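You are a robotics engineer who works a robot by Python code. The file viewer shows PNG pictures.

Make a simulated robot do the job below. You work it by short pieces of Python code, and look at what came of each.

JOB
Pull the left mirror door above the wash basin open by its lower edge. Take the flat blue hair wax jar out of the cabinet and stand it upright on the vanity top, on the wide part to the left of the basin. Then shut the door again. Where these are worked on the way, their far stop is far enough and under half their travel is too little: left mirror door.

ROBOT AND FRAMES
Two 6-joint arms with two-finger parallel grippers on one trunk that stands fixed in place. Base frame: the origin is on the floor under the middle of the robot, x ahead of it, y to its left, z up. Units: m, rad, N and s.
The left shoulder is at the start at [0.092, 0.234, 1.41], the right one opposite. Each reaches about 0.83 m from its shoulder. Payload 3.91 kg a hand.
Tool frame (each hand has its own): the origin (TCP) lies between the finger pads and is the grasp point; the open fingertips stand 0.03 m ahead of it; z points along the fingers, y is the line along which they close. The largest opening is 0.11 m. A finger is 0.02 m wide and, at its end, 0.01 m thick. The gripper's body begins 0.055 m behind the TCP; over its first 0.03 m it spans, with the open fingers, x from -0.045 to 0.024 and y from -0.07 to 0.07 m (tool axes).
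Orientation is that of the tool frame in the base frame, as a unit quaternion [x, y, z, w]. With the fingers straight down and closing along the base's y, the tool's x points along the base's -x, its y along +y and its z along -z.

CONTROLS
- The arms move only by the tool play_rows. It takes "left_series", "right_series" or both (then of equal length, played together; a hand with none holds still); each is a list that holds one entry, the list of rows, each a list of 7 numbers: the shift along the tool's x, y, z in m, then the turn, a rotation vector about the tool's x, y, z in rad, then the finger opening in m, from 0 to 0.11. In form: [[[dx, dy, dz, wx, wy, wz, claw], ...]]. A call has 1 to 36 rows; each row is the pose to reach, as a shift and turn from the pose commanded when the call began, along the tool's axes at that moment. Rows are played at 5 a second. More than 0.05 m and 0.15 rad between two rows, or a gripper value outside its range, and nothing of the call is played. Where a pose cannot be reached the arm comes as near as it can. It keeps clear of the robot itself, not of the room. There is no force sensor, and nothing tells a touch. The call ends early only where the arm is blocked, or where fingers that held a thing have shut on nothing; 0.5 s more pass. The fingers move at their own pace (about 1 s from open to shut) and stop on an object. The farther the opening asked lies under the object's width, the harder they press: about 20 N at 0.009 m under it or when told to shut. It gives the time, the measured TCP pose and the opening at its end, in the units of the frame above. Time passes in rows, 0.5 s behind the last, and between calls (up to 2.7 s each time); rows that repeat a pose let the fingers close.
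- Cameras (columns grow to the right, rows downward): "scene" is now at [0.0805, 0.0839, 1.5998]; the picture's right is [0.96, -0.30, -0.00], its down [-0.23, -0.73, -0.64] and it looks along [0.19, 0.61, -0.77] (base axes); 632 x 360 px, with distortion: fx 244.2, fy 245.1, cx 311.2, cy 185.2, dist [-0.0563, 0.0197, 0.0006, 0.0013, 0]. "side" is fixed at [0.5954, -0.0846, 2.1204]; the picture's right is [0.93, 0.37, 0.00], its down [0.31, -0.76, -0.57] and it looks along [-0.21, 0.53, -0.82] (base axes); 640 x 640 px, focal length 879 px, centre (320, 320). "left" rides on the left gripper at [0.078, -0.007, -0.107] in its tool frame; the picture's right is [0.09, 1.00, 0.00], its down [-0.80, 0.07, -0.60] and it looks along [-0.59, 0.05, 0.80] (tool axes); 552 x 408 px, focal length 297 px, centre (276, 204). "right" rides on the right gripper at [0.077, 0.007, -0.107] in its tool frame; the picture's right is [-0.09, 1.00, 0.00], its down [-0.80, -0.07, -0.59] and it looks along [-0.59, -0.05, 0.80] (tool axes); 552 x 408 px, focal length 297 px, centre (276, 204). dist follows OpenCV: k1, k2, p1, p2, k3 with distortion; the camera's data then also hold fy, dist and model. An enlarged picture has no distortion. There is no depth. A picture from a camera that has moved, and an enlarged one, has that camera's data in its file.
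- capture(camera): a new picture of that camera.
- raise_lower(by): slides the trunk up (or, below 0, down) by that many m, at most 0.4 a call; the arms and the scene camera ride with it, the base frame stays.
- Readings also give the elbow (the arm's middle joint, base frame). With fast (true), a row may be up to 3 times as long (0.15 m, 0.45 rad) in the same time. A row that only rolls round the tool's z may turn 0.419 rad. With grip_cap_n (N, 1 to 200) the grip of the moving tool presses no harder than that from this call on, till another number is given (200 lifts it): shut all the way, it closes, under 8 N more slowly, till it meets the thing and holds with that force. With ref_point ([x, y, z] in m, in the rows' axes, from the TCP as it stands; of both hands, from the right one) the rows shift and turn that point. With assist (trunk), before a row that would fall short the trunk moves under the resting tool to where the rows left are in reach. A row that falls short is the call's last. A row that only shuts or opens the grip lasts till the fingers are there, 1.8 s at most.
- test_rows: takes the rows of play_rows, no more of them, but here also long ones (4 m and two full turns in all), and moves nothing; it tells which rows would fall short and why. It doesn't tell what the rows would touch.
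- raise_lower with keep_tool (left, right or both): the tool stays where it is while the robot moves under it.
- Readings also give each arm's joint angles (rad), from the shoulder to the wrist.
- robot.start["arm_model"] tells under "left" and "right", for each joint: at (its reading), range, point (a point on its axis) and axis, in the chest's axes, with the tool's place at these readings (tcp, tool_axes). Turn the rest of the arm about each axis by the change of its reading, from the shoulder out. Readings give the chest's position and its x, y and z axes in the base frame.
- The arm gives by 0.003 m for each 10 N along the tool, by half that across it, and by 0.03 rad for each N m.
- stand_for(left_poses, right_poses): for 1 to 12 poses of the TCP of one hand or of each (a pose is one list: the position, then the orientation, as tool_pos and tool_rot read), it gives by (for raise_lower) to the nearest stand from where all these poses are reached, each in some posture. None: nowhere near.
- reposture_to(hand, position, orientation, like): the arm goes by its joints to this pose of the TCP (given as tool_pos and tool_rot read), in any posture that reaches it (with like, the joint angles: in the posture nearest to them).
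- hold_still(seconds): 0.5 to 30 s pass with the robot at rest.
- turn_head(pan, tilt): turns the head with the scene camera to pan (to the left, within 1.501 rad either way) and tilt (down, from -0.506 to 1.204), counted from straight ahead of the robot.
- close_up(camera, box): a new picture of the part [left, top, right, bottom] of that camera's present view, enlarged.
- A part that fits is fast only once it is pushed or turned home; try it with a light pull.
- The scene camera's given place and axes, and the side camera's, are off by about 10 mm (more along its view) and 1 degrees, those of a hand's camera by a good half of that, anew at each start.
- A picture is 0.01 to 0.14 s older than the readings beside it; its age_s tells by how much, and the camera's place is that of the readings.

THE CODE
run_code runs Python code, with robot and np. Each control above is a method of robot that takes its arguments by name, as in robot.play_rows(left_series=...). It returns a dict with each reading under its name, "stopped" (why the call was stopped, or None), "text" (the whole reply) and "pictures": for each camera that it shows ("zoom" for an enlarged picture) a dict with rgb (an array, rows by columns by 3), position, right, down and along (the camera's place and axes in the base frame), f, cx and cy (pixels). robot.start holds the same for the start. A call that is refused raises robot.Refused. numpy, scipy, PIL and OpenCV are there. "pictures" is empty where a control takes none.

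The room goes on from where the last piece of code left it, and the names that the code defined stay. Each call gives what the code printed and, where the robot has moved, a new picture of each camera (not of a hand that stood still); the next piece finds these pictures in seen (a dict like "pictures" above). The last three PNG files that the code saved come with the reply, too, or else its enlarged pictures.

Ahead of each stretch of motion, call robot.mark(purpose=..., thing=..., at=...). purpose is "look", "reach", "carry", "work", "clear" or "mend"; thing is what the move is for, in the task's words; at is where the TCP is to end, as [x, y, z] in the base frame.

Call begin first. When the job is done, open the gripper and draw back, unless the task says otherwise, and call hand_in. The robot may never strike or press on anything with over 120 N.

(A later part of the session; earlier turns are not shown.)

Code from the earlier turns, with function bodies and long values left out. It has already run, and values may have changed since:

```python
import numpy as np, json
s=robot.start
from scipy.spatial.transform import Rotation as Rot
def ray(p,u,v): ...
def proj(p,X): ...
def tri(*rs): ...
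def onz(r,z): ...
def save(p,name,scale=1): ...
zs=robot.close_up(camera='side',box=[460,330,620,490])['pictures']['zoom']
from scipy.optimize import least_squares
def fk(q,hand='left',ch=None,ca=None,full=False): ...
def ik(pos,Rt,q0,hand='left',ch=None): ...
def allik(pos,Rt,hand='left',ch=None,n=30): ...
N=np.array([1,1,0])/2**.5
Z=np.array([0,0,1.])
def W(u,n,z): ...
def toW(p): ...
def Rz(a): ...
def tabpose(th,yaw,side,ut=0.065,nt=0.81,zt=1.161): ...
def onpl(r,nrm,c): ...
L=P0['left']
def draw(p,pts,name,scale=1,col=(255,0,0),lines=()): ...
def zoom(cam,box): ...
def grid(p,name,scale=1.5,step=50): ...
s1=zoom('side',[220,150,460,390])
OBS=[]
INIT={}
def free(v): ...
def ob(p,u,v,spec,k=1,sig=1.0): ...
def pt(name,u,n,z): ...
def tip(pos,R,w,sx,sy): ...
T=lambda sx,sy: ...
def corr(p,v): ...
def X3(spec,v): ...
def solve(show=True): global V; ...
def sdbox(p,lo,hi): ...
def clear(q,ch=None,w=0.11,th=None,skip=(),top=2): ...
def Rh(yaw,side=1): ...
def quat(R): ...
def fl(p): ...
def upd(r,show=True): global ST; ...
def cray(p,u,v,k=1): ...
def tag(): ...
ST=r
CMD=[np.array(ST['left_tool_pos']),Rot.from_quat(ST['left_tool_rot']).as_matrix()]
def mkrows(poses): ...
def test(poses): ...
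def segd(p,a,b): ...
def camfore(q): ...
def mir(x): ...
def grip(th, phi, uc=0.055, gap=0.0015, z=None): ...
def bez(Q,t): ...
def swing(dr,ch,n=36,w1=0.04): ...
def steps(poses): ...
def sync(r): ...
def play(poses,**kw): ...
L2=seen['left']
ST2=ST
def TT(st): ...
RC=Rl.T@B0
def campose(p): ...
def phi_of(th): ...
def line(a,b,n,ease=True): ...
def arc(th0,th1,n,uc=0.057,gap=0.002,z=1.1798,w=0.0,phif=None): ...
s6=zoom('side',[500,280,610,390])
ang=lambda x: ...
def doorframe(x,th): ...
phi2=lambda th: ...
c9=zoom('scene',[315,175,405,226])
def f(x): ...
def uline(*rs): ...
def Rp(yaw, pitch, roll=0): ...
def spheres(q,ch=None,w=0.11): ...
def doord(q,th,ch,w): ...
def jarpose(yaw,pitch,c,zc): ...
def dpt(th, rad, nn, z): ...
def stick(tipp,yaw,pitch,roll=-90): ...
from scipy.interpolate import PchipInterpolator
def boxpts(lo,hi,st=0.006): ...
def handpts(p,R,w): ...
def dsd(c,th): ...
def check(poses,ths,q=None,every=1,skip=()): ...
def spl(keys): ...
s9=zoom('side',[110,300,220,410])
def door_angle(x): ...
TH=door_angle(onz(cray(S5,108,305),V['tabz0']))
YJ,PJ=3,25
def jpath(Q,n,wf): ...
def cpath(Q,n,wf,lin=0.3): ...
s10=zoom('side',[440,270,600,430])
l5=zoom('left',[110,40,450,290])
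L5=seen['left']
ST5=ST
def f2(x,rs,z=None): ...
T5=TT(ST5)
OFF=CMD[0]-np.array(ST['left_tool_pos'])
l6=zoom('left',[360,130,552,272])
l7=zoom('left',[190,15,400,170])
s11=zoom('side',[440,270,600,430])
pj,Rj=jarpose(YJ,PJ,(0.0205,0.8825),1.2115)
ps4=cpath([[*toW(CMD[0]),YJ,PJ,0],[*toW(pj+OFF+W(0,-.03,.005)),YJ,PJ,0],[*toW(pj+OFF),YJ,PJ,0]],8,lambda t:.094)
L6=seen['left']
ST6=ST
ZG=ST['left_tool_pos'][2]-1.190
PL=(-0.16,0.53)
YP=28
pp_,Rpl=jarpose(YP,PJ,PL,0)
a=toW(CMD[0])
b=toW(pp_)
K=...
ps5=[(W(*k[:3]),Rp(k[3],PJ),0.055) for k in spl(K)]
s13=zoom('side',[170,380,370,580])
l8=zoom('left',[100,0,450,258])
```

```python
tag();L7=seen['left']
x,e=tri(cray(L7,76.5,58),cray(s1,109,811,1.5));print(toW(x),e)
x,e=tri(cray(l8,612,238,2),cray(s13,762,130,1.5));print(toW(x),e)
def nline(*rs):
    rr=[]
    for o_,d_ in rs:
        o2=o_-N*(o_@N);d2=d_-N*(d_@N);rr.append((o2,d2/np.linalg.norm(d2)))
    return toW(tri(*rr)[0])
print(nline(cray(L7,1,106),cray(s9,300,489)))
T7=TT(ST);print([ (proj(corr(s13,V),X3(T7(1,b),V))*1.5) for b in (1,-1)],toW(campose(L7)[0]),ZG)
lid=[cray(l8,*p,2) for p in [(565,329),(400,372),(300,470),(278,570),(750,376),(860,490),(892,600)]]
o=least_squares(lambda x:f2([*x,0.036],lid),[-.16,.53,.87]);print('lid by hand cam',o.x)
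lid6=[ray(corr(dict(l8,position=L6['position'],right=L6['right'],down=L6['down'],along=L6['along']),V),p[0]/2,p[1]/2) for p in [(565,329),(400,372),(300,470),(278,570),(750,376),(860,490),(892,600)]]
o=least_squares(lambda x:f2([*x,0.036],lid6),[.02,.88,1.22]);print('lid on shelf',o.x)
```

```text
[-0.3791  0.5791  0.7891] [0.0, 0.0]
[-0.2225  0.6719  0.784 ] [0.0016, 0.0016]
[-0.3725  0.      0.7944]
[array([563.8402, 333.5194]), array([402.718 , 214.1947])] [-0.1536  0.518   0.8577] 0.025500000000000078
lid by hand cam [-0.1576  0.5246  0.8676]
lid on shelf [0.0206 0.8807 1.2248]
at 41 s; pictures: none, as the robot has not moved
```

```python
for st,p in ((s,L),(ST2,L2),(ST5,L5),(ST6,L6),(ST,L7)):
    R_=Rot.from_quat(st['left_tool_rot']).as_matrix();B=np.c_[p['right'],p['down'],p['along']]
    print(R_.T@(p['position']-st['left_tool_pos']),Rot.from_matrix(R_.T@B@RC.T).as_rotvec())
l9=zoom('left',[0,0,170,126]);s14=zoom('side',[190,310,290,410]);c12=zoom('scene',[235,285,365,360])
save(l9,'a.png',1.5);save(s14,'b.png',1.5)
draw(corr(c12,V),[X3(T7(a,b),V) for a in(1,) for b in(1,-1)],'c.png',2)
```

```text
[ 0.0791 -0.0076 -0.1059] [-0. -0.  0.]
[ 0.0794 -0.0066 -0.1074] [0.0016 0.0004 0.0009]
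[ 0.0775 -0.0067 -0.1075] [ 0.0011 -0.0004 -0.0026]
[ 0.0776 -0.0077 -0.108 ] [-0.0003 -0.0017 -0.0002]
[ 0.0776 -0.0074 -0.107 ] [ 0.0016 -0.0012  0.0001]
at 41 s; pictures: a.png, b.png, c.png
```

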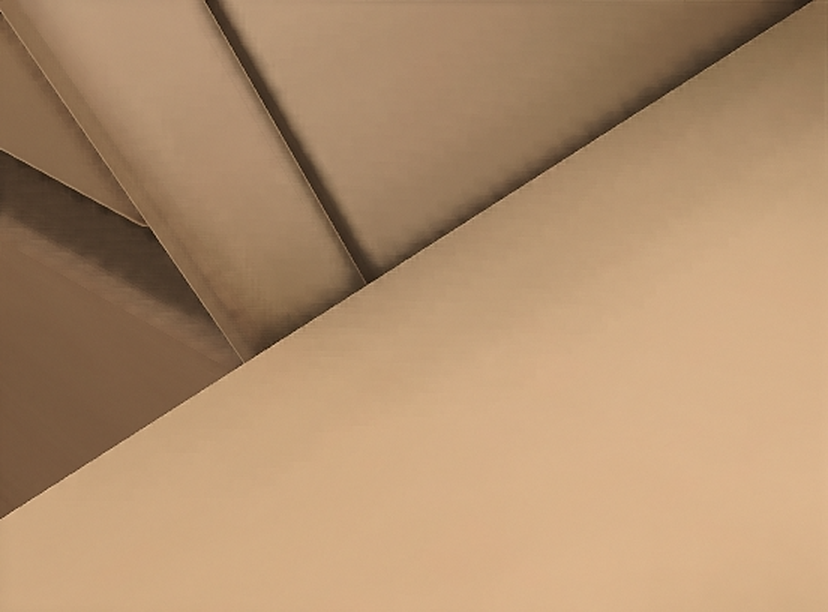

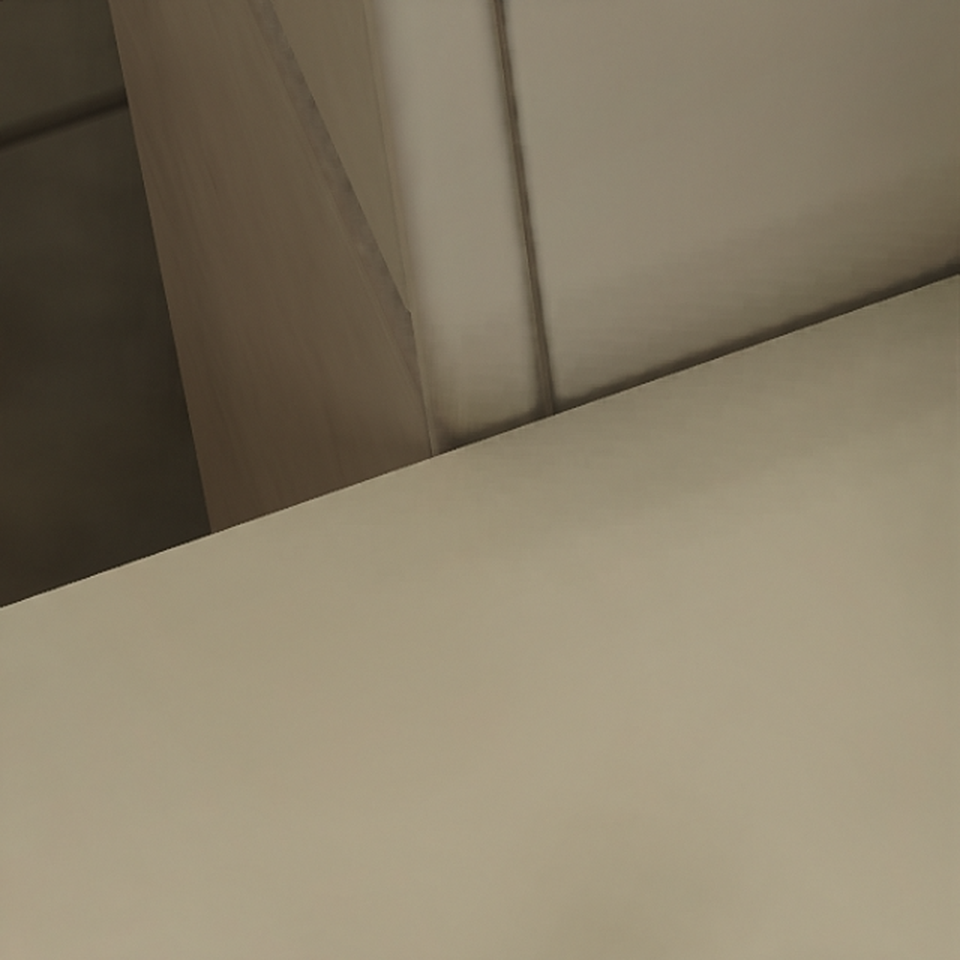

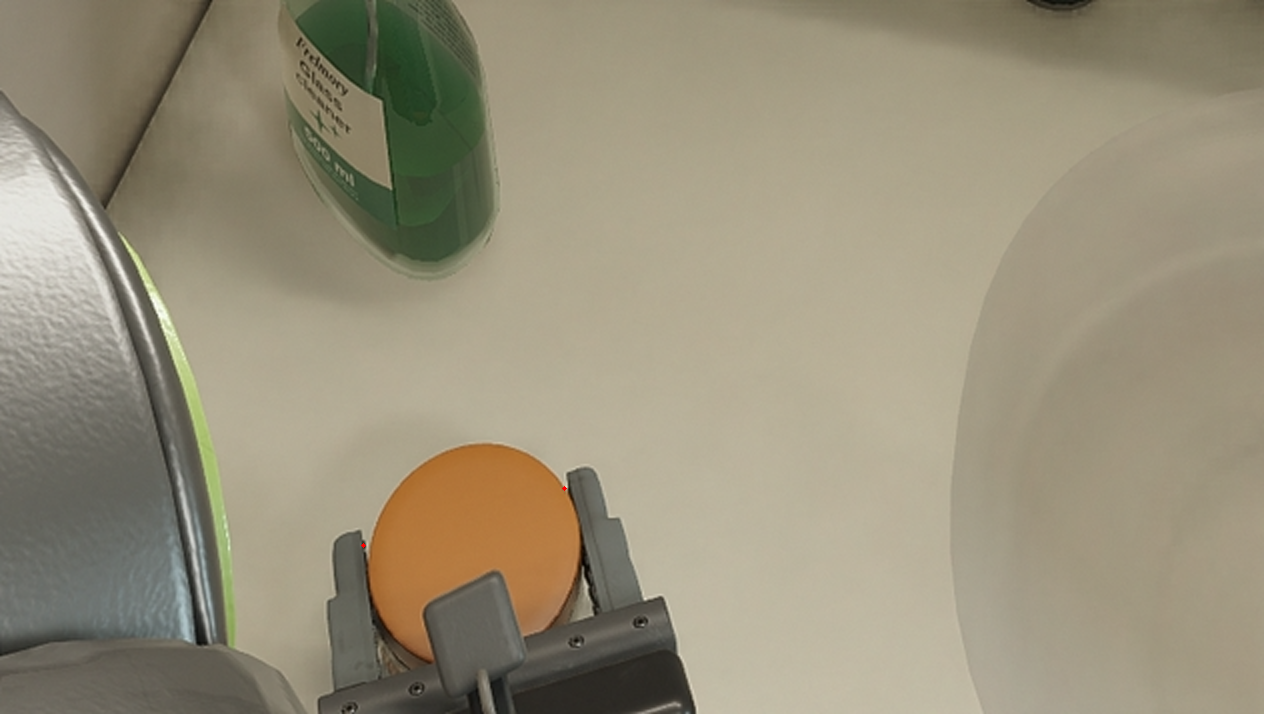

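```python
V1=dict(V);INIT1=dict(INIT);OBS1=list(OBS)
INIT['vanu']=-0.366
new=[]
for o_ in OBS:
    sp=o_[3]
    if sp[0]=='tallu' and sp[2]=='vanz':
        if sp[1]=='walln': new.append(o_[:3]+(('vanu','walln','vanz'),o_[4]))
        else:
            new.append(o_[:3]+(('vanu',free(0.57),'vanz'),o_[4]/2))
            if sp[1]=='gapn': new.append(o_[:3]+(('tallu','gapn',free(0.8)),o_[4]))
    else: new.append(o_)
OBS[:]=new
ob(l9,1,518,('vanu',free(.53),'vanz'),1.5);ob(l9,812,1,('vanu',free(.68),'vanz'),1.5)
ob(l9,372,280,('tallu','gapn',free(.8)),1.5,4);ob(l9,210,1,('tallu','gapn',free(.84)),1.5,4)
ob(s14,1,607,('vanu',free(.48),'vanz'),1.5,.5);ob(s14,958,275,('vanu',free(.66),'vanz'),1.5,.5);ob(s9,175,528,('vanu',free(.38),'vanz'),1,.5)
ob(c12,108,205,('vanu',free(.62),'vanz'),2);ob(c12,213,1,('vanu',free(.8),'vanz'),2)
ob(c12,360,531,T7(1,-1),2);ob(c12,568,473,T7(1,1),2);ob(s13,571,330,T7(1,1),1.5,.7)
ob(s11,342,254,T5(1,-1),1.5,.5);ob(s11,297,316,T5(-1,-1),1.5,.5)
ob(l5,224,321,T5(1,-1),2);ob(l5,239,440,T5(-1,-1),2);ob(l6,162,149,T5(1,1),2,1.5);ob(l6,91,347,T5(-1,1),2,1.5)
ob(l6,873,605,('rtuR','doorn','tabz'),2,1.5);ob(l6,912,726,('rtuR','tabn','tabz'),2,1.5)
ob(l5,466,670,pt('dot',0,0,0),2);ob(l5,786,728,pt('soapsp',0,0,0),2,2)
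p_=pt('lab',.027,.846,1.2);ob(l7,559,688,p_,2);ob(s10,583,492,p_,1.5,.5);ob(c9,612,470,p_,2)
ob(c9,951,694,('rtuL','tabn','tabz'),2);ob(c9,950,659,('rtuL','doorn','tabz'),2)
def solve2():
    global V
    key=lambda a:'_%d_%d_%d'%tuple(np.round(np.array(a)*1e4))
    nu=set()
    for p,u,vv,sp,sg in OBS:
        if p['cam']!='side': nu.add(key(p['position']))
        if sp[0]=='tool': nu.add(key(sp[1]))
    for k in nu:
        for i in range(6): INIT.setdefault(f'{k}n{i}',0.)
    names=[n for n in INIT if n not in('vanfn','talln')]
    def res(x):
        v=dict(zip(names,x));r=[];cache={};NU={k:np.array([v[f'{k}n{i}'] for i in range(6)]) for k in nu};NR={k:Rot.from_rotvec(a[3:]).as_matrix() for k,a in NU.items()}
        for p,u,vv,spec,sg in OBS:
            if id(p) not in cache:
                q=corr(p,v)
                if p['cam']!='side':
                    k=key(p['position']);q['position']=q['position']+NU[k][:3]
                    for a in('right','down','along'): q[a]=NR[k]@q[a]
                cache[id(p)]=q
            X_=X3(spec,v)
            if spec[0]=='tool': X_=X_+NU[key(spec[1])][:3]
            r+=list((proj(cache[id(p)],X_)-[u,vv])/sg)
        for c,k in(('left',.6),('side',1),('scene',1)):
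            r+=[v[f'{c}_t0']/(.007*k),v[f'{c}_t1']/(.007*k),v[f'{c}_t2']/(.017*k)]+[v[f'{c}_w{i}']/(.012*k) for i in range(3)]
        r+=[(v['tipz']-0.03)/0.001,(v['tipw']-0.0095)/0.001]
        for a in NU.values(): r+=list(a[:3]/.0008)+list(a[3:]/.0015)
        return np.array(r)
    o=least_squares(res,[INIT[n] for n in names],loss='soft_l1',f_scale=2,x_scale=0.01,max_nfev=25)
    V=dict(zip(names,o.x));INIT.update(V);sd=np.sqrt(np.abs(np.diag(np.linalg.pinv(o.jac.T@o.jac))))
    print('; '.join(f'{n}={V[n]:.4f}±{e:.4f}' for n,e in zip(names,sd) if n[0]!='_' and n[-2:] not in('_u','_n','_z')))
    r=o.fun[:2*len(OBS)].reshape(-1,2);print('rms',np.sqrt((r**2).mean()))
    for i in np.where(np.abs(r).max(1)>2)[0]: print(i,OBS[i][0]['cam'],OBS[i][3][0],r[i].round(1))
solve2()
print('shelf',uline(cray(s6,150,610,1.5),cray(c9,600,543,2)),V['lab_z'])
lid=[cray(l8,*p,2) for p in [(565,329),(400,372),(300,470),(278,570),(750,376),(860,490),(892,600)]]
print('lid now',least_squares(lambda x:f2([*x,0.036],lid),[-.16,.53,.87]).x)
```

```text
psi=0.0003±0.0018; tipz=0.0298±0.0007; tipw=0.0096±0.0001; tabuL=0.0278±0.0014; tabuR=0.0828±0.0014; rtuL=0.1075±0.0014; rtuR=0.1626±0.0015; tabn=0.7986±0.0007; tabz=1.1807±0.0006; doorn=0.8122±0.0007; doorz=1.1810±0.0009; dooruL=-0.3570±0.0019; dooruR=0.0927±0.0015; vanz=0.7998±0.0017; tallu=-0.3715±0.0022; gapn=0.5746±0.0014; walln=0.9522±0.0018; tilez=0.9793±0.0014; t0u=-0.3293±0.0021; t1u=-0.1281±0.0022; t2u=0.0698±0.0018; t3u=0.2703±0.0022; t4u=0.4694±0.0023; left_t0=-0.0026±0.0007; left_w0=0.0011±0.0016; left_t1=-0.0006±0.0007; left_w1=-0.0061±0.0017; left_t2=0.0161±0.0008; left_w2=-0.0036±0.0016; side_t0=-0.0013±0.0019; side_w0=0.0078±0.0014; side_t1=-0.0004±0.0016; side_w1=-0.0029±0.0017; side_t2=0.0048±0.0019; side_w2=-0.0017±0.0014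; scene_t0=0.0028±0.0012; scene_w0=0.0095±0.0018; scene_t1=-0.0069±0.0014; scene_w1=-0.0049±0.0016; scene_t2=-0.0010±0.0015; scene_w2=-0.0075±0.0017; tabz0=1.1775±0.0006; vanu=-0.3700±0.0019
rms 1.0323083715400154
61 scene t4u [ 1.4 -2.3]
77 side vanu [2.1 0.5]
107 scene vanu [-3.   2.6]
108 scene vanu [  4.2 -12.5]
109 scene tool [ 2.1 -0.4]
shelf [-0.      0.8291  1.1879] 1.1987565415020365
lid now [-0.1586  0.525   0.869 ]
at 41 s; pictures: none, as the robot has not moved
```

```python
for i in (107,108):
    o_=OBS[i];INIT[o_[3][1]]=float(toW(onz(cray(o_[0],o_[1],o_[2]),0.8))[1])
solve2()
zsh=uline(cray(s6,150,610,1.5),cray(c9,600,543,2))[2]
zt=ST6['left_tool_pos'][2]-(zsh-V['vanz'])-0.001;print(zsh,V['vanz'],zt)
assert 0.818<zt<0.832
dz=zt-0.8582
goal=CMD[0]+Z*dz
robot.mark(purpose='carry',thing='flat blue hair wax jar',at=fl(goal))
r=play(line((CMD[0],CMD[1],.055),(goal,CMD[1],.055),7))
s15=zoom('side',[200,400,330,530]);save(s15,'a.png',1.5)
```

```text
psi=-0.0004±0.0018; tipz=0.0289±0.0007; tipw=0.0096±0.0001; tabuL=0.0273±0.0014; tabuR=0.0823±0.0014; rtuL=0.1070±0.0014; rtuR=0.1620±0.0014; tabn=0.7976±0.0007; tabz=1.1803±0.0006; doorn=0.8111±0.0008; doorz=1.1803±0.0009; dooruL=-0.3573±0.0019; dooruR=0.0922±0.0015; vanz=0.7996±0.0016; tallu=-0.3741±0.0021; gapn=0.5749±0.0014; walln=0.9497±0.0017; tilez=0.9788±0.0014; t0u=-0.3296±0.0021; t1u=-0.1285±0.0021; t2u=0.0690±0.0018; t3u=0.2697±0.0021; t4u=0.4683±0.0022; left_t0=-0.0023±0.0007; left_w0=0.0023±0.0015; left_t1=0.0003±0.0007; left_w1=-0.0081±0.0017; left_t2=0.0155±0.0008; left_w2=-0.0046±0.0016; side_t0=-0.0005±0.0018; side_w0=0.0059±0.0014; side_t1=-0.0021±0.0016; side_w1=-0.0043±0.0016; side_t2=0.0052±0.0018; side_w2=-0.0007±0.0014; scene_t0=0.0033±0.0011; scene_w0=0.0068±0.0018; scene_t1=-0.0083±0.0014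; scene_w1=-0.0058±0.0016; scene_t2=-0.0016±0.0015; scene_w2=-0.0069±0.0017; tabz0=1.1771±0.0007; vanu=-0.3699±0.0019
rms 0.5368857842671194
109 scene tool [ 2.8 -0.2]
1.1875200195788556 0.7995648538304311 0.8265448342515755
t 42.3 stopped None tcp [-0.1577  0.5193  0.8259] z [-0.428  0.8   -0.421] y [ 0.882  0.472 -0.001] w 0.0715 q [-0.302, 0.133, 0.0, 1.194, -1.283, -0.976, -1.037] chest [0.0052, 0.0007, 1.4395]
err [-0.0019 -0.0027  0.0002] rot [0.0023 0.0002 0.0026]
at 42 s; pictures: scene, left, side, a.png
```

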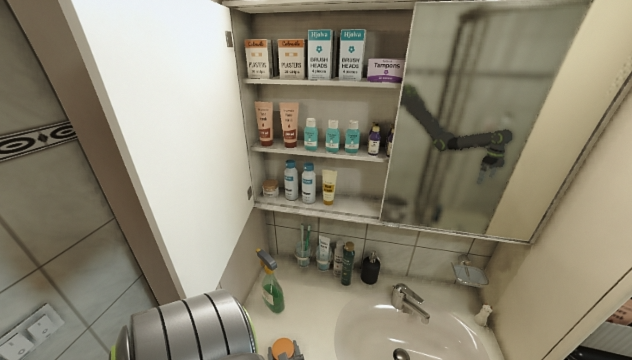

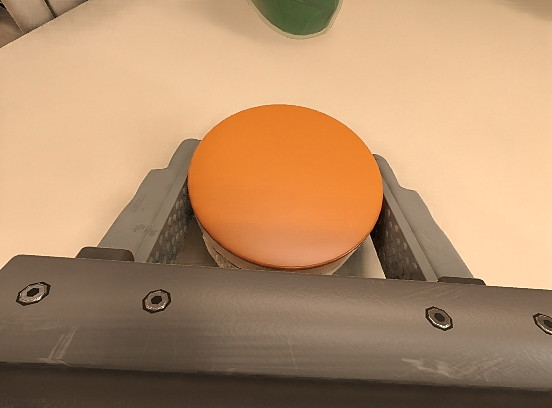

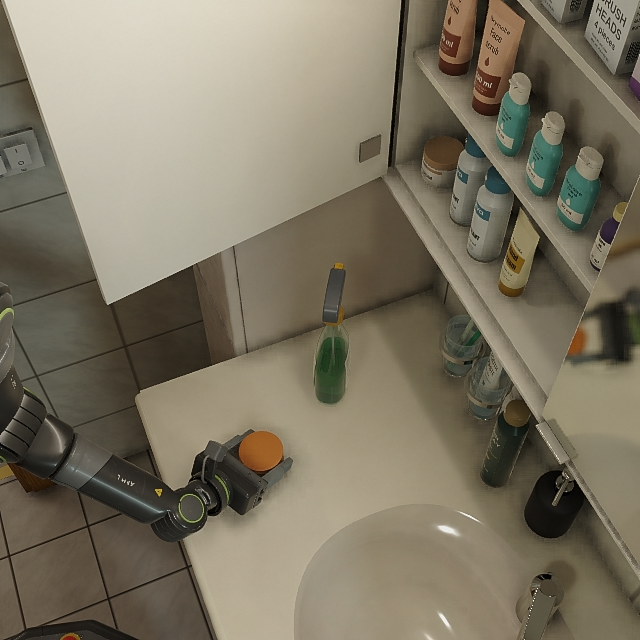

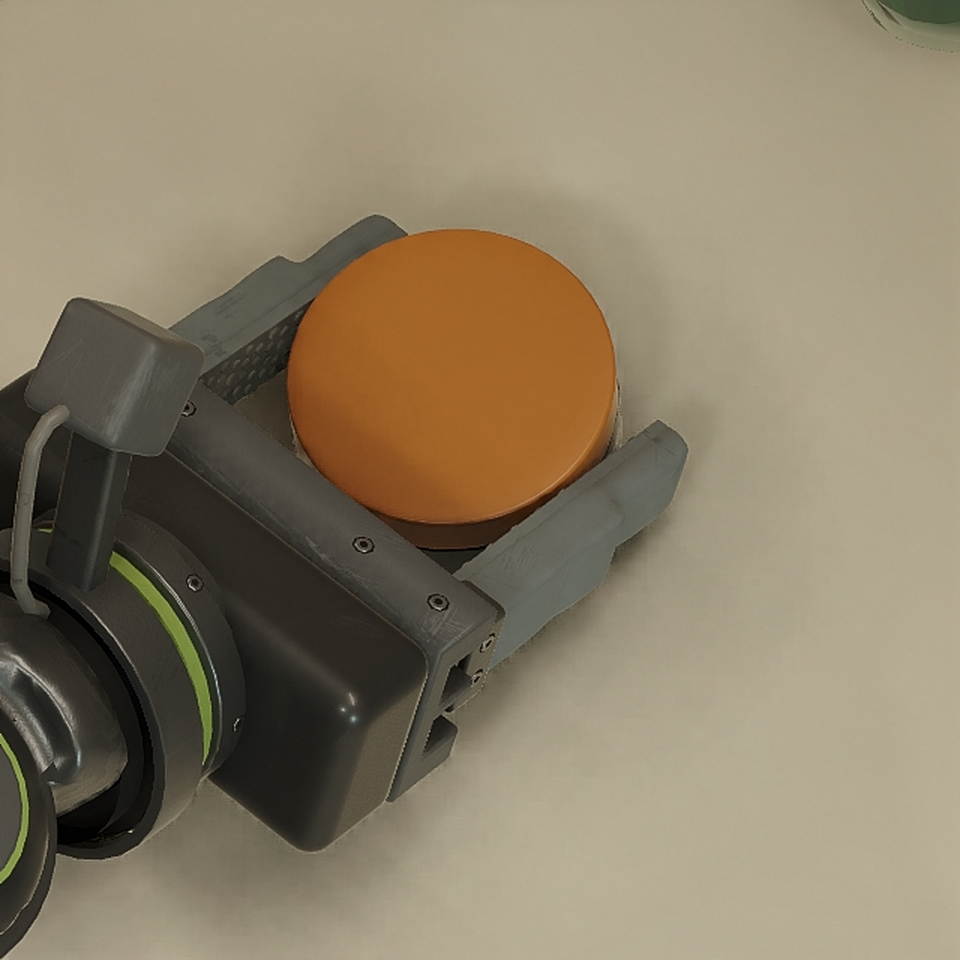

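```python
tag();L8=seen['left']
l10=zoom('left',[100,0,450,258])
def lidmask(p):
    a=p['rgb'].astype(float);return (a[...,2]/(a[...,0]+1)<0.35)&(a[...,0]>120)
for p in (l8,l10):
    m=lidmask(p);print([int(np.argmax(m[130:,c]))+130 for c in (200,240,280,320,360)],m[130:300].sum())
print(toW(campose(L8)[0]),toW(campose(L7)[0]),dz)
print(nline(cray(L8,1,48),cray(s14,1,607,1.5)),nline(cray(l9,1,518,1.5),cray(s14,1,607,1.5)))
H=W(V['dooruL']+0.001,V['doorn']+0.001,0)
TH=door_angle(onz(cray(seen['side'],108,305),V['tabz0']));print(TH)
pA,RA=stick(dpt(TH,.385,-.036,1.135),30,-27)
print(toW(pA))
a=toW(CMD[0]);back=toW(CMD[0]-0.045*Rz(np.radians(YP))@N+Z*0.05)
ps6=cpath([[*a,YP,PJ,0],[a[0]+.03,a[1]-.05,a[2]+.10,YP,PJ,0],[-.20,.43,1.02,30,0,-50],[toW(pA)[0],toW(pA)[1],1.08,30,-27,-90],[*toW(pA),30,-27,-90]],24,lambda t:float(np.interp(t,[0,.35,.85],[.1,.1,.016])))
qe=check(ps6,TH,every=2);print(steps(ps6));print(robot.test_rows(left_series=[mkrows(ps6)])['text'])
```

```text
[186, 170, 165, 169, 182] 32909
[186, 170, 165, 169, 182] 32889
[-0.1552  0.5174  0.8262] [-0.1536  0.518   0.8577] -0.03165516574842442
[-0.3715  0.      0.7972] [-0.3709  0.      0.798 ]
80.90574419791398
[-0.3231  0.4107  1.1259]
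1 [-0.154  0.519  0.832] [-0.31  0.13  1.22 -1.27 -0.97 -1.06]  door81: arm 0.143 fing 0.326 body 0.299 cam 0.239 | vanity-fing 0.011 vanity-body 0.015 cf 0.113
3 [-0.15   0.509  0.853] [-0.36  0.11  1.33 -1.26 -1.   -1.11]  door81: arm 0.157 fing 0.309 body 0.282 cam 0.224 | vanity-fing 0.030 vanity-body 0.034 cf 0.113
5 [-0.151  0.495  0.881] [-0.42  0.08  1.46 -1.29 -1.03 -1.09]  door81: arm 0.162 fing 0.287 body 0.262 cam 0.202 | vanity-fing 0.056 vanity-body 0.059 cf 0.113
7 [-0.158  0.479  0.915] [-0.5   0.05  1.58 -1.37 -1.06 -0.97]  door81: arm 0.165 fing 0.263 body 0.243 cam 0.173 | vanity-fing 0.084 vanity-body 0.086 cf 0.112
9 [-0.176  0.463  0.952] [-0.58  0.03  1.68 -1.49 -1.09 -0.73]  door81: arm 0.168 fing 0.240 body 0.224 cam 0.143 | vanity-fing 0.112 vanity-body 0.114 cf 0.109
11 [-0.202  0.447  0.988] [-0.66  0.04  1.73 -1.63 -1.14 -0.39]  door81: arm 0.169 fing 0.181 body 0.181 cam 0.115 | vanity-body 0.136 vanity-fing 0.144 cf 0.102
13 [-0.233  0.434  1.023] [-0.73  0.08  1.76 -1.75 -1.23 -0.02]  door81: arm 0.168 fing 0.124 body 0.128 cam 0.111 | tall-fing 0.143 vanity-body 0.152 cf 0.096
15 [-0.265  0.424  1.053] [-0.79  0.14  1.76 -1.82 -1.33  0.3 ]  door81: arm 0.145 fing 0.084 body 0.084 cam 0.123 | tall-fing 0.130 vanity-body 0.166 cf 0.093
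17 [-0.292  0.417  1.078] [-0.83  0.21  1.75 -1.85 -1.43  0.55]  door81: arm 0.127 fing 0.064 body 0.062 cam 0.124 | tall-fing 0.121 vanity-body 0.181 cf 0.095
19 [-0.31   0.413  1.098] [-0.87  0.26  1.76 -1.85 -1.5   0.7 ]  door81: arm 0.113 fing 0.051 body 0.050 cam 0.123 | tall-fing 0.117 tall-body 0.177 cf 0.097
21 [-0.32   0.411  1.113] [-0.89  0.29  1.78 -1.85 -1.54  0.76]  door81: arm 0.103 fing 0.036 body 0.038 cam 0.120 | tall-fing 0.115 tall-body 0.171 cf 0.098
23 [-0.323  0.411  1.123] [-0.91  0.31  1.81 -1.84 -1.55  0.77]  door81: arm 0.095 fing 0.028 body 0.030 cam 0.115 | tall-fing 0.114 tall-body 0.170 cf 0.097
24 [-0.323  0.411  1.126] [-0.92  0.31  1.82 -1.84 -1.55  0.77]  door81: arm 0.092 fing 0.026 body 0.027 cam 0.113 | tall-fing 0.114 tall-body 0.170 cf 0.097
(np.float64(0.024272199770741482), 0.15285505294709317)
every row is in reach
at 42 s; pictures: scene, side, 120_zoom.png
```

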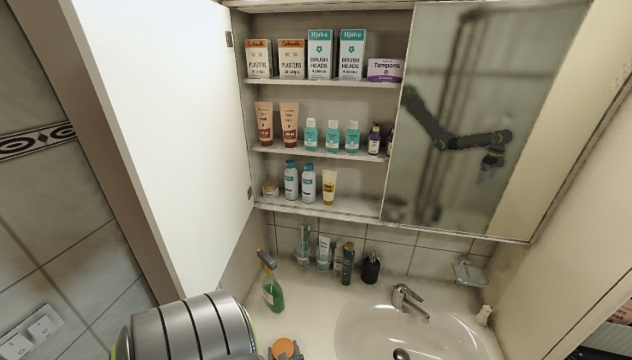

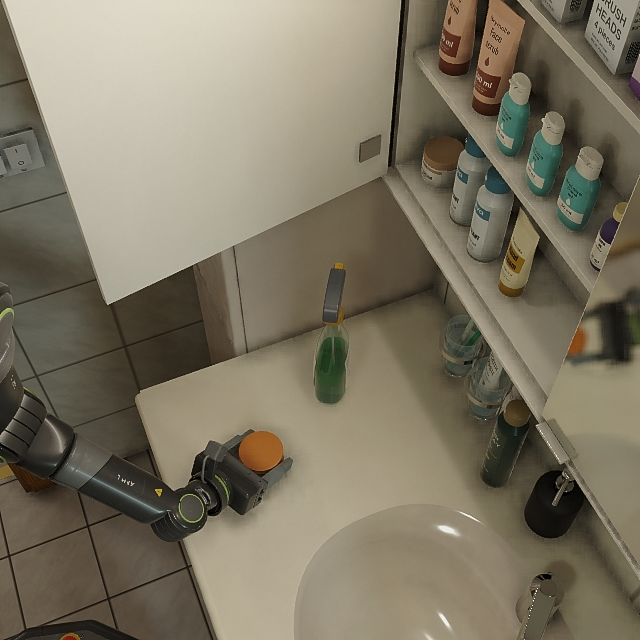

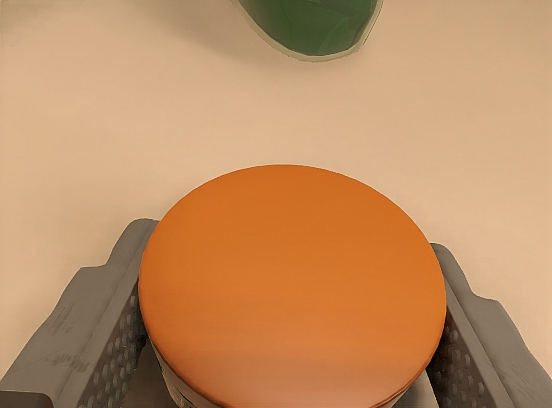

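```python
goal=CMD[0]-Z*0.003
r=play(line((CMD[0],CMD[1],.055),(goal,CMD[1],.055),2))
p=r['pictures']['left'] if 'left' in r['pictures'] else robot.capture(camera='left')['pictures']['left']
print(toW(campose(p)[0]))
l11=zoom('left',[100,0,450,258]);m=lidmask(l11);print([int(np.argmax(m[130:,c]))+130 for c in (200,240,280,320,360)],m[130:300].sum())
```

```text
t 43.0 stopped None tcp [-0.1574  0.5192  0.8277] z [-0.428  0.8   -0.421] y [ 0.882  0.472 -0.001] w 0.0715 q [-0.297, 0.133, 0.0, 1.183, -1.286, -0.972, -1.03] chest [0.0027, 0.0, 1.4404]
err [-0.0017 -0.0028  0.005 ] rot [0.0023 0.0002 0.0026]
[-0.1556  0.5169  0.8264]
[186, 170, 165, 169, 183] 32822
at 43 s; pictures: scene, side, 126_zoom.png
```

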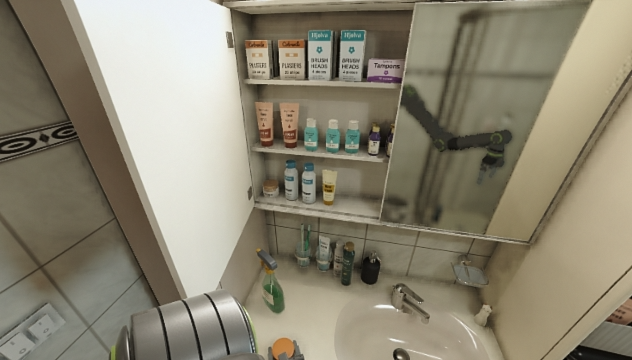

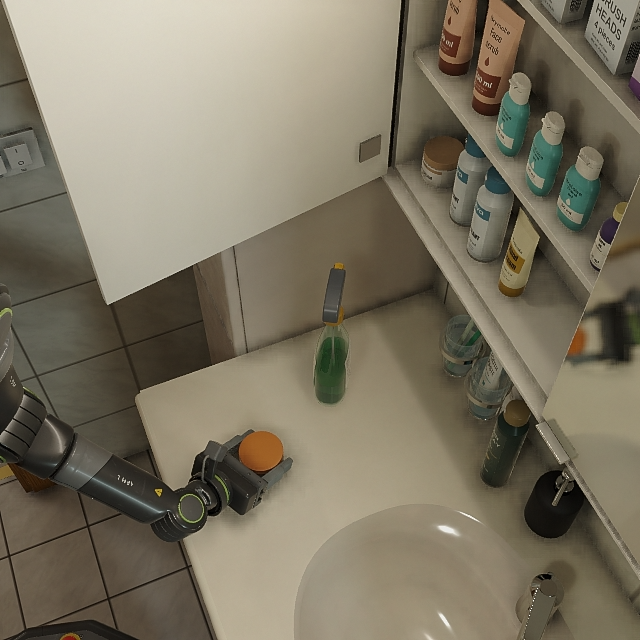

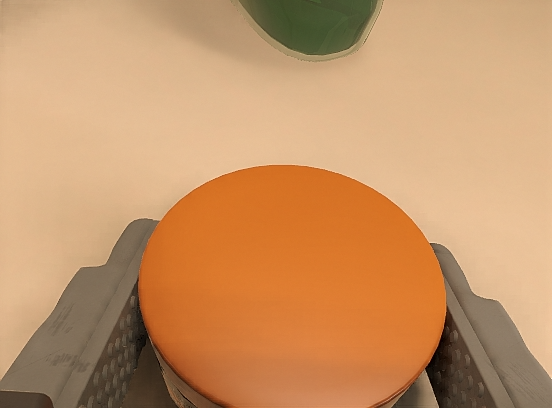

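```python
from scipy.optimize import brentq
PH=PchipInterpolator([0,30,45,55,62,70,81],[20,37,48,60,71,85,103]);PI=PchipInterpolator([0,30,55,81],[-8,-12,-22,-30]);ZT=PchipInterpolator([0,45,62,81],[1.175,1.175,1.178,1.186])
RAD=0.408
def cpose(th,nn,z=None): return stick(dpt(th,RAD,nn,float(ZT(th)) if z is None else z),float(PH(th))-th,float(PI(th)))
def fingpts(p,R):
    f=np.vstack([boxpts((-.0097,-.01,.005),(.0097,.01,.03),.002),boxpts((-.0105,-.015,-.055),(.0105,.015,.005),.002)]);return p+f@R.T
def nnc(th):
    for nn in np.arange(-0.05,0,0.001):
        d=dsd(fingpts(*cpose(th,nn)),th).min()
        if d<0.002: return nn+d
THs=np.array([0,10,20,30,45,55,62,70,75,81.]);NN=PchipInterpolator(THs,[nnc(t) for t in THs]);print(NN(THs))
pA,RA=cpose(TH,NN(TH)-0.011);ya=float(PH(TH))-TH;print(toW(pA),ya)
a=toW(CMD[0]);A=toW(pA)
ps6=cpath([[*a,YP,PJ,0],[a[0]+.03,a[1]-.05,a[2]+.12,YP,PJ,0],[-.22,.42,1.0,28,-5,-60],[A[0],A[1],1.04,ya,-30,-90],[A[0],A[1],1.10,ya,-30,-90],[*A,ya,-30,-90]],28,lambda t:float(np.interp(t,[0,.25,.65],[.1,.1,0])),lin=0.5)
ps6=[(CMD[0],CMD[1],0.1)]+ps6
qe=check(ps6,TH,every=2);print(steps(ps6));print(robot.test_rows(left_series=[mkrows(ps6)])['text'])
rk=spl([(0,TH+1.5),(4,76),(10,58),(18,30),(24,11),(31,0)])
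ths=[min(TH,k[0]) for k in rk]
ps7=[cpose(t,NN(t)-np.radians(k[0]-t)*RAD)+(0.,) for t,k in zip(ths,rk)]
qe=check(ps7,ths,q=qe,every=2);print(robot.test_rows(left_series=[mkrows(ps6[4::3]+ps7[1::2]+ps7[-1:])])['text'])
```

```text
[-0.0259 -0.0264 -0.0269 -0.0271 -0.0272 -0.0271 -0.0264 -0.0242 -0.0259
 -0.0318]
[-0.3285  0.3863  1.176 ] 21.946160625509293
1 [-0.156  0.522  0.823] [-0.28  0.14  1.16 -1.29 -0.96 -1.02]  door81: arm 0.138 fing 0.334 body 0.307 cam 0.246 | vanity-fing 0.001 vanity-body 0.005 cf 0.113
3 [-0.152  0.511  0.847] [-0.35  0.12  1.3  -1.27 -0.99 -1.09]  door81: arm 0.153 fing 0.313 body 0.286 cam 0.228 | vanity-fing 0.025 vanity-body 0.029 cf 0.113
5 [-0.152  0.497  0.876] [-0.41  0.09  1.44 -1.29 -1.02 -1.08]  door81: arm 0.162 fing 0.290 body 0.265 cam 0.204 | vanity-fing 0.051 vanity-body 0.054 cf 0.113
7 [-0.16   0.481  0.907] [-0.49  0.06  1.55 -1.38 -1.05 -0.95]  door81: arm 0.165 fing 0.270 body 0.248 cam 0.178 | vanity-fing 0.076 vanity-body 0.078 cf 0.112
9 [-0.177  0.463  0.937] [-0.57  0.04  1.62 -1.52 -1.07 -0.69]  door81: arm 0.167 fing 0.251 body 0.234 cam 0.153 | vanity-fing 0.099 vanity-body 0.100 cf 0.109
11 [-0.2    0.445  0.966] [-0.65  0.04  1.65 -1.68 -1.11 -0.35]  door81: arm 0.169 fing 0.204 body 0.199 cam 0.131 | vanity-body 0.115 vanity-fing 0.124 cf 0.103
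13 [-0.229  0.429  0.993] [-0.72  0.07  1.65 -1.82 -1.19  0.03]  door81: arm 0.169 fing 0.157 body 0.153 cam 0.131 | vanity-body 0.127 vanity-fing 0.148 cf 0.098
15 [-0.258  0.414  1.019] [-0.78  0.11  1.63 -1.92 -1.29  0.37]  door81: arm 0.167 fing 0.124 body 0.117 cam 0.147 | vanity-body 0.138 tall-fing 0.142 cf 0.097
17 [-0.283  0.403  1.044] [-0.82  0.16  1.62 -1.97 -1.39  0.63]  door81: arm 0.162 fing 0.105 body 0.097 cam 0.155 | tall-fing 0.140 vanity-body 0.151 cf 0.099
19 [-0.303  0.395  1.069] [-0.87  0.21  1.63 -2.   -1.46  0.81]  door81: arm 0.149 fing 0.087 body 0.086 cam 0.154 | tall-fing 0.140 vanity-body 0.169 cf 0.102
21 [-0.317  0.39   1.093] [-0.92  0.25  1.67 -2.   -1.51  0.91]  door81: arm 0.133 fing 0.062 body 0.069 cam 0.149 | tall-fing 0.140 vanity-arm 0.190 cf 0.103
23 [-0.324  0.388  1.117] [-0.96  0.28  1.73 -1.98 -1.53  0.93]  door81: arm 0.116 fing 0.040 body 0.055 cam 0.138 | tall-fing 0.140 tall-body 0.190 cf 0.104
25 [-0.328  0.387  1.14 ] [-1.01  0.31  1.81 -1.97 -1.54  0.92]  door81: arm 0.100 fing 0.024 body 0.045 cam 0.127 | tall-fing 0.140 handle-fing 0.177 cf 0.103
27 [-0.328  0.386  1.16 ] [-1.05  0.34  1.88 -1.95 -1.54  0.89]  door81: arm 0.085 fing 0.014 body 0.034 cam 0.118 | tall-fing 0.140 handle-fing 0.164 cf 0.102
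29 [-0.328  0.386  1.176] [-1.08  0.36  1.94 -1.93 -1.54  0.87]  door81: arm 0.075 fing 0.011 body 0.024 cam 0.112 | tall-fing 0.140 handle-fing 0.155 cf 0.101
(np.float64(0.02126394043865207), 0.1412782278184899)
every row is in reach
1 [-0.324  0.387  1.176] [-1.07  0.35  1.95 -1.93 -1.53  0.85]  door81: arm 0.074 fing 0.006 body 0.025 cam 0.109 | tall-fing 0.141 handle-fing 0.157 cf 0.101
3 [-0.295  0.39   1.175] [-1.04  0.29  1.99 -1.99 -1.45  0.82]  door78: arm 0.076 fing -0.000 body 0.029 cam 0.106 | tall-fing 0.148 handle-fing 0.170 cf 0.103
5 [-0.262  0.396  1.173] [-1.01  0.22  2.02 -2.06 -1.35  0.79]  door74: arm 0.080 fing 0.001 body 0.034 cam 0.109 | tall-fing 0.159 handle-fing 0.190 cf 0.105
7 [-0.222  0.407  1.171] [-0.96  0.15  2.06 -2.13 -1.22  0.77]  door68: arm 0.086 fing -0.000 body 0.039 cam 0.114 | tall-fing 0.178 handle-fing 0.217 cf 0.108
9 [-0.182  0.423  1.17 ] [-0.91  0.1   2.09 -2.18 -1.07  0.75]  door61: arm 0.095 fing 0.000 body 0.047 cam 0.123 | tall-fing 0.203 tall-body 0.233 cf 0.111
11 [-0.142  0.444  1.169] [-0.83  0.07  2.12 -2.18 -0.94  0.68]  door55: arm 0.101 fing 0.001 body 0.054 cam 0.129 | spray-fing 0.226 tall-fing 0.231 cf 0.112
13 [-0.102  0.472  1.169] [-0.72  0.04  2.14 -2.09 -0.82  0.53]  door48: arm 0.106 fing 0.000 body 0.060 cam 0.135 | spray-fing 0.215 tall-cam 0.237 cf 0.113
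15 [-0.063  0.507  1.17 ] [-0.57  0.02  2.14 -1.9  -0.76  0.28]  door40: arm 0.109 fing 0.000 body 0.063 cam 0.138 | spray-fing 0.211 spray-body 0.229 cf 0.112
17 [-0.029  0.545  1.171] [-0.41  0.03  2.1  -1.71 -0.8   0.04]  door33: arm 0.112 fing -0.000 body 0.066 cam 0.140 | spray-fing 0.214 spray-body 0.224 cf 0.112
19 [-0.001  0.585  1.171] [-0.25  0.07  2.01 -1.59 -0.88 -0.1 ]  door27: arm 0.114 fing 0.000 body 0.068 cam 0.141 | shelf0-fing 0.195 rtab-fing 0.208 cf 0.110
21 [0.022 0.63  1.172] [-0.09  0.12  1.89 -1.5  -0.97 -0.16]  door20: arm 0.117 fing 0.000 body 0.070 cam 0.142 | shelf0-fing 0.150 rtab-fing 0.158 cf 0.108
23 [0.039 0.671 1.172] [ 0.04  0.18  1.76 -1.44 -1.05 -0.17]  door13: arm 0.118 fing 0.001 body 0.072 cam 0.141 | shelf0-fing 0.108 rtab-fing 0.115 cf 0.105
25 [0.048 0.703 1.172] [ 0.13  0.22  1.65 -1.4  -1.09 -0.16]  door9: arm 0.120 fing 0.001 body 0.074 cam 0.141 | shelf0-fing 0.076 rtab-fing 0.085 cf 0.103
27 [0.054 0.734 1.172] [ 0.22  0.26  1.53 -1.38 -1.12 -0.13]  door5: arm 0.121 fing 0.001 body 0.075 cam 0.140 | shelf0-fing 0.046 rtab-fing 0.061 cf 0.101
29 [0.057 0.757 1.172] [ 0.28  0.29  1.43 -1.37 -1.14 -0.09]  door1: arm 0.121 fing 0.001 body 0.076 cam 0.139 | shelf0-fing 0.022 rdoor-fing 0.045 cf 0.100
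31 [0.058 0.767 1.172] [ 0.31  0.3   1.39 -1.37 -1.15 -0.08]  door0: arm 0.122 fing 0.001 body 0.076 cam 0.139 | shelf0-fing 0.013 rdoor-fing 0.041 cf 0.100
every row is in reach
at 43 s; pictures: scene, side
```

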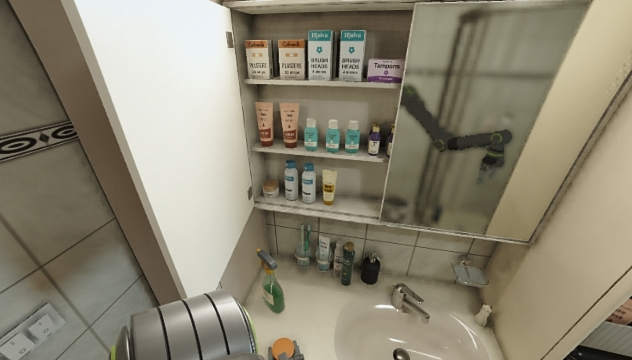

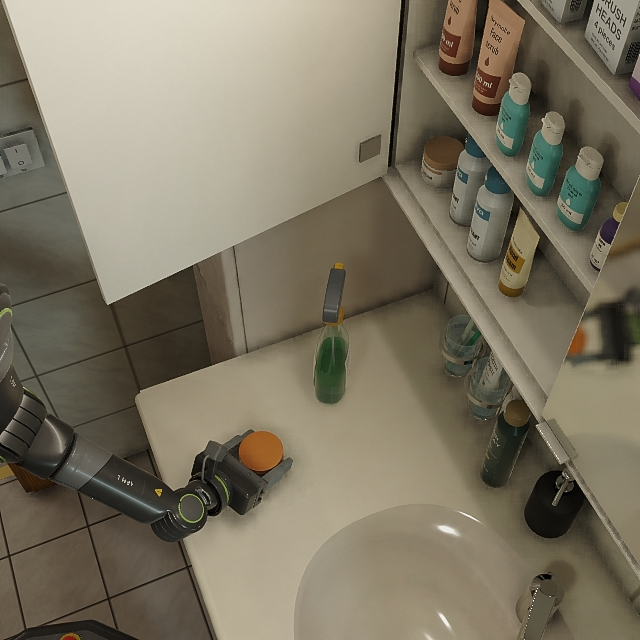

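```python
robot.mark(purpose='clear',thing='flat blue hair wax jar',at=fl(ps6[0][0]))
r=play(ps6[:1])
if r and r['left_width']>0.09:
    robot.mark(purpose='reach',thing='lower edge of the left mirror door',at=fl(ps6[-1][0]))
    r=play(ps6[1:])
```

```text
t 44.0 stopped None tcp [-0.1571  0.52    0.8241] z [-0.428  0.8   -0.421] y [ 0.882  0.472 -0.001] w 0.0995 q [-0.293, 0.133, 0.0, 1.171, -1.293, -0.972, -1.019] chest [0.0055, 0.0011, 1.4394]
err [-0.0014 -0.002   0.0014] rot [0.0023 0.0002 0.0026]
t 50.1 stopped None tcp [-0.3289  0.3842  1.1767] z [-0.325  0.801  0.503] y [ 0.189 -0.466  0.864] w 0.0 q [-1.084, 0.347, 0.0, 1.946, -1.934, -1.538, 0.866] chest [0.0032, 0.0012, 1.4384]
err [-0.0005 -0.0021  0.0007] rot [ 0.0029 -0.0011  0.003 ]
at 50 s; pictures: scene, left, side
```

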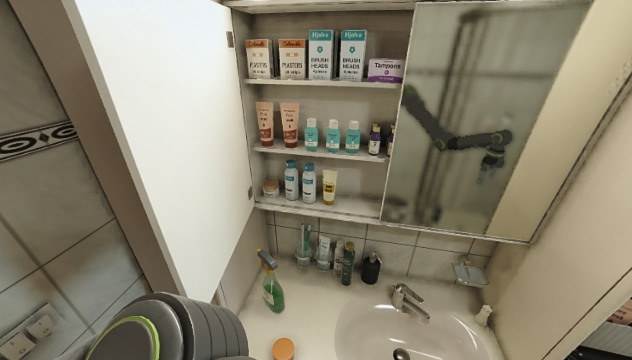

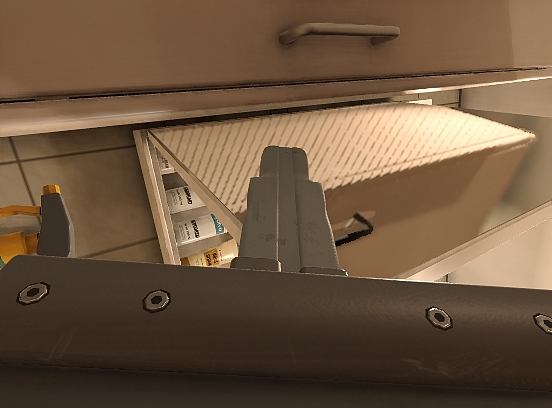

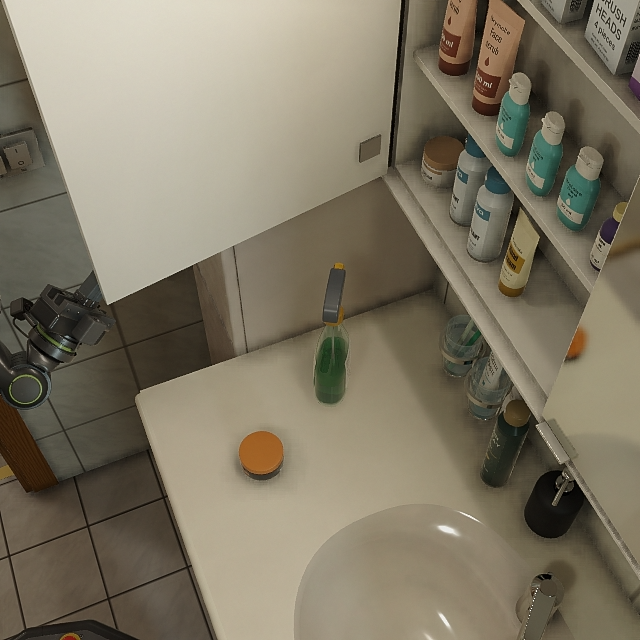

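```python
rk=spl([(0,TH+1.5),(4,77),(11,58),(20,30),(27,10),(35,0)])
ths=[min(TH,k[0]) for k in rk]
ps7=[]
for t,k in zip(ths,rk):
    p_,R_=cpose(t,NN(t)-np.radians(k[0]-t)*RAD);ps7.append((p_+N*np.interp(t,[0,25],[0.003,0]),R_,0.))
robot.mark(purpose='work',thing='left mirror door',at=fl(ps7[-1][0]))
r=play(ps7)
s16=zoom('side',[460,330,620,490]);c13=zoom('scene',[345,200,425,245])
save(np.hstack([zs['rgb'],s16['rgb']]),'a.png');save(c13,'b.png',1.5)
```

```text
t 57.3 stopped None tcp [0.0564 0.7659 1.1736] z [-0.334  0.931  0.147] y [ 0.051 -0.138  0.989] w 0.0 q [0.3, 0.302, 0.0, 1.41, -1.37, -1.145, -0.084] chest [0.0061, 0.0013, 1.4394]
err [-0.002  -0.0037  0.0014] rot [ 0.0078 -0.0024 -0.004 ]
at 57 s; pictures: scene, left, side, a.png, b.png
```

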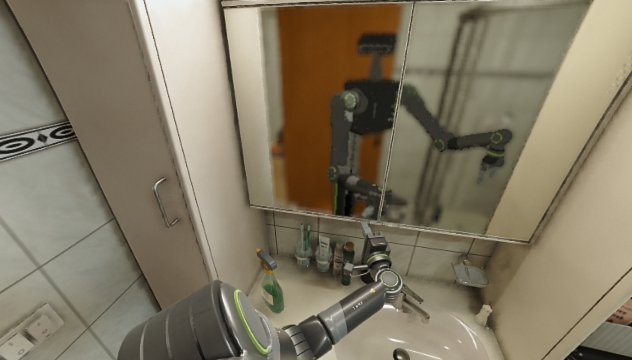

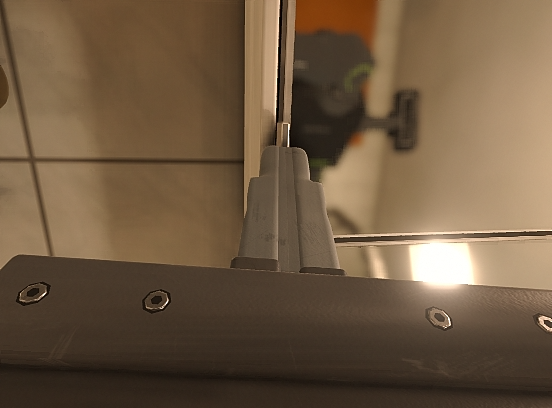

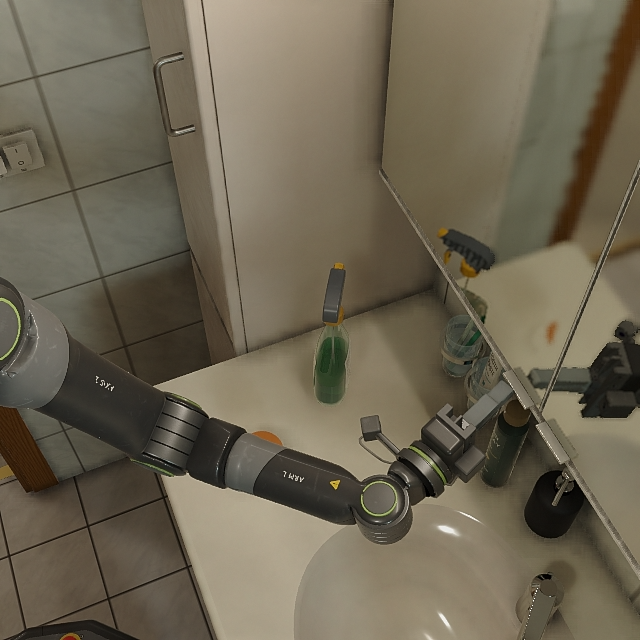

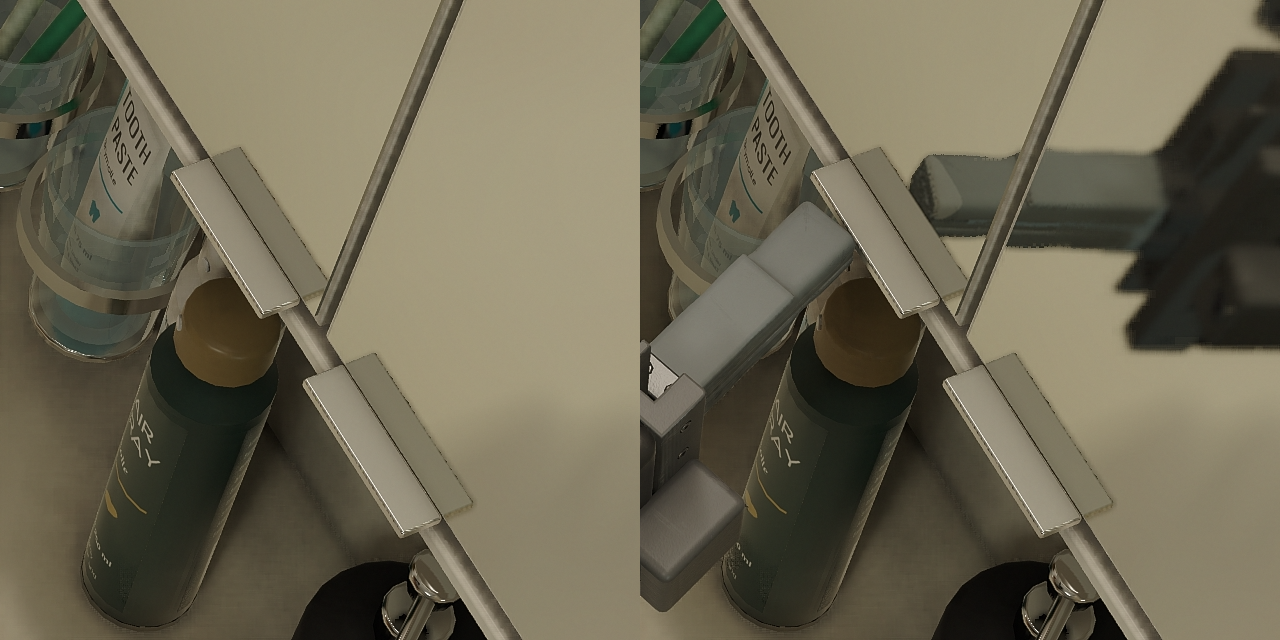

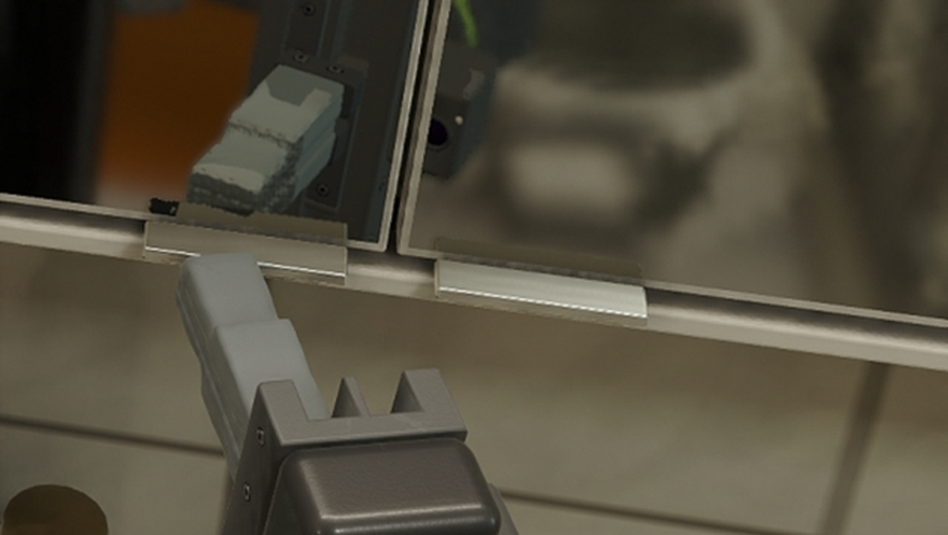

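```python
goal=CMD[0]+W(0.01,-0.16,-0.02)
ps8=line((CMD[0],CMD[1],0),(goal,CMD[1],0),10)
ps8=[(p,R,float(np.interp(i,[1,8],[0,0.11]))) for i,(p,R,w) in enumerate(ps8)]
robot.mark(purpose='clear',thing='left mirror door',at=fl(goal))
r=play(ps8)
s17=zoom('side',[460,330,620,490]);s18=zoom('side',[180,375,340,535])
save(np.hstack([zs['rgb'],s17['rgb']]),'a.png');save(s18,'b.png')
```

```text
t 60.3 stopped None tcp [0.0656 0.6075 1.1519] z [-0.337  0.93   0.146] y [ 0.05  -0.137  0.989] w 0.1099 q [0.01, -0.07, 0.0, 1.754, -1.714, -1.107, -0.14] chest [0.0061, 0.0008, 1.4394]
err [-0.0028 -0.0021 -0.0003] rot [ 0.0063 -0.0023 -0.001 ]
at 60 s; pictures: scene, left, side, a.png, b.png
```

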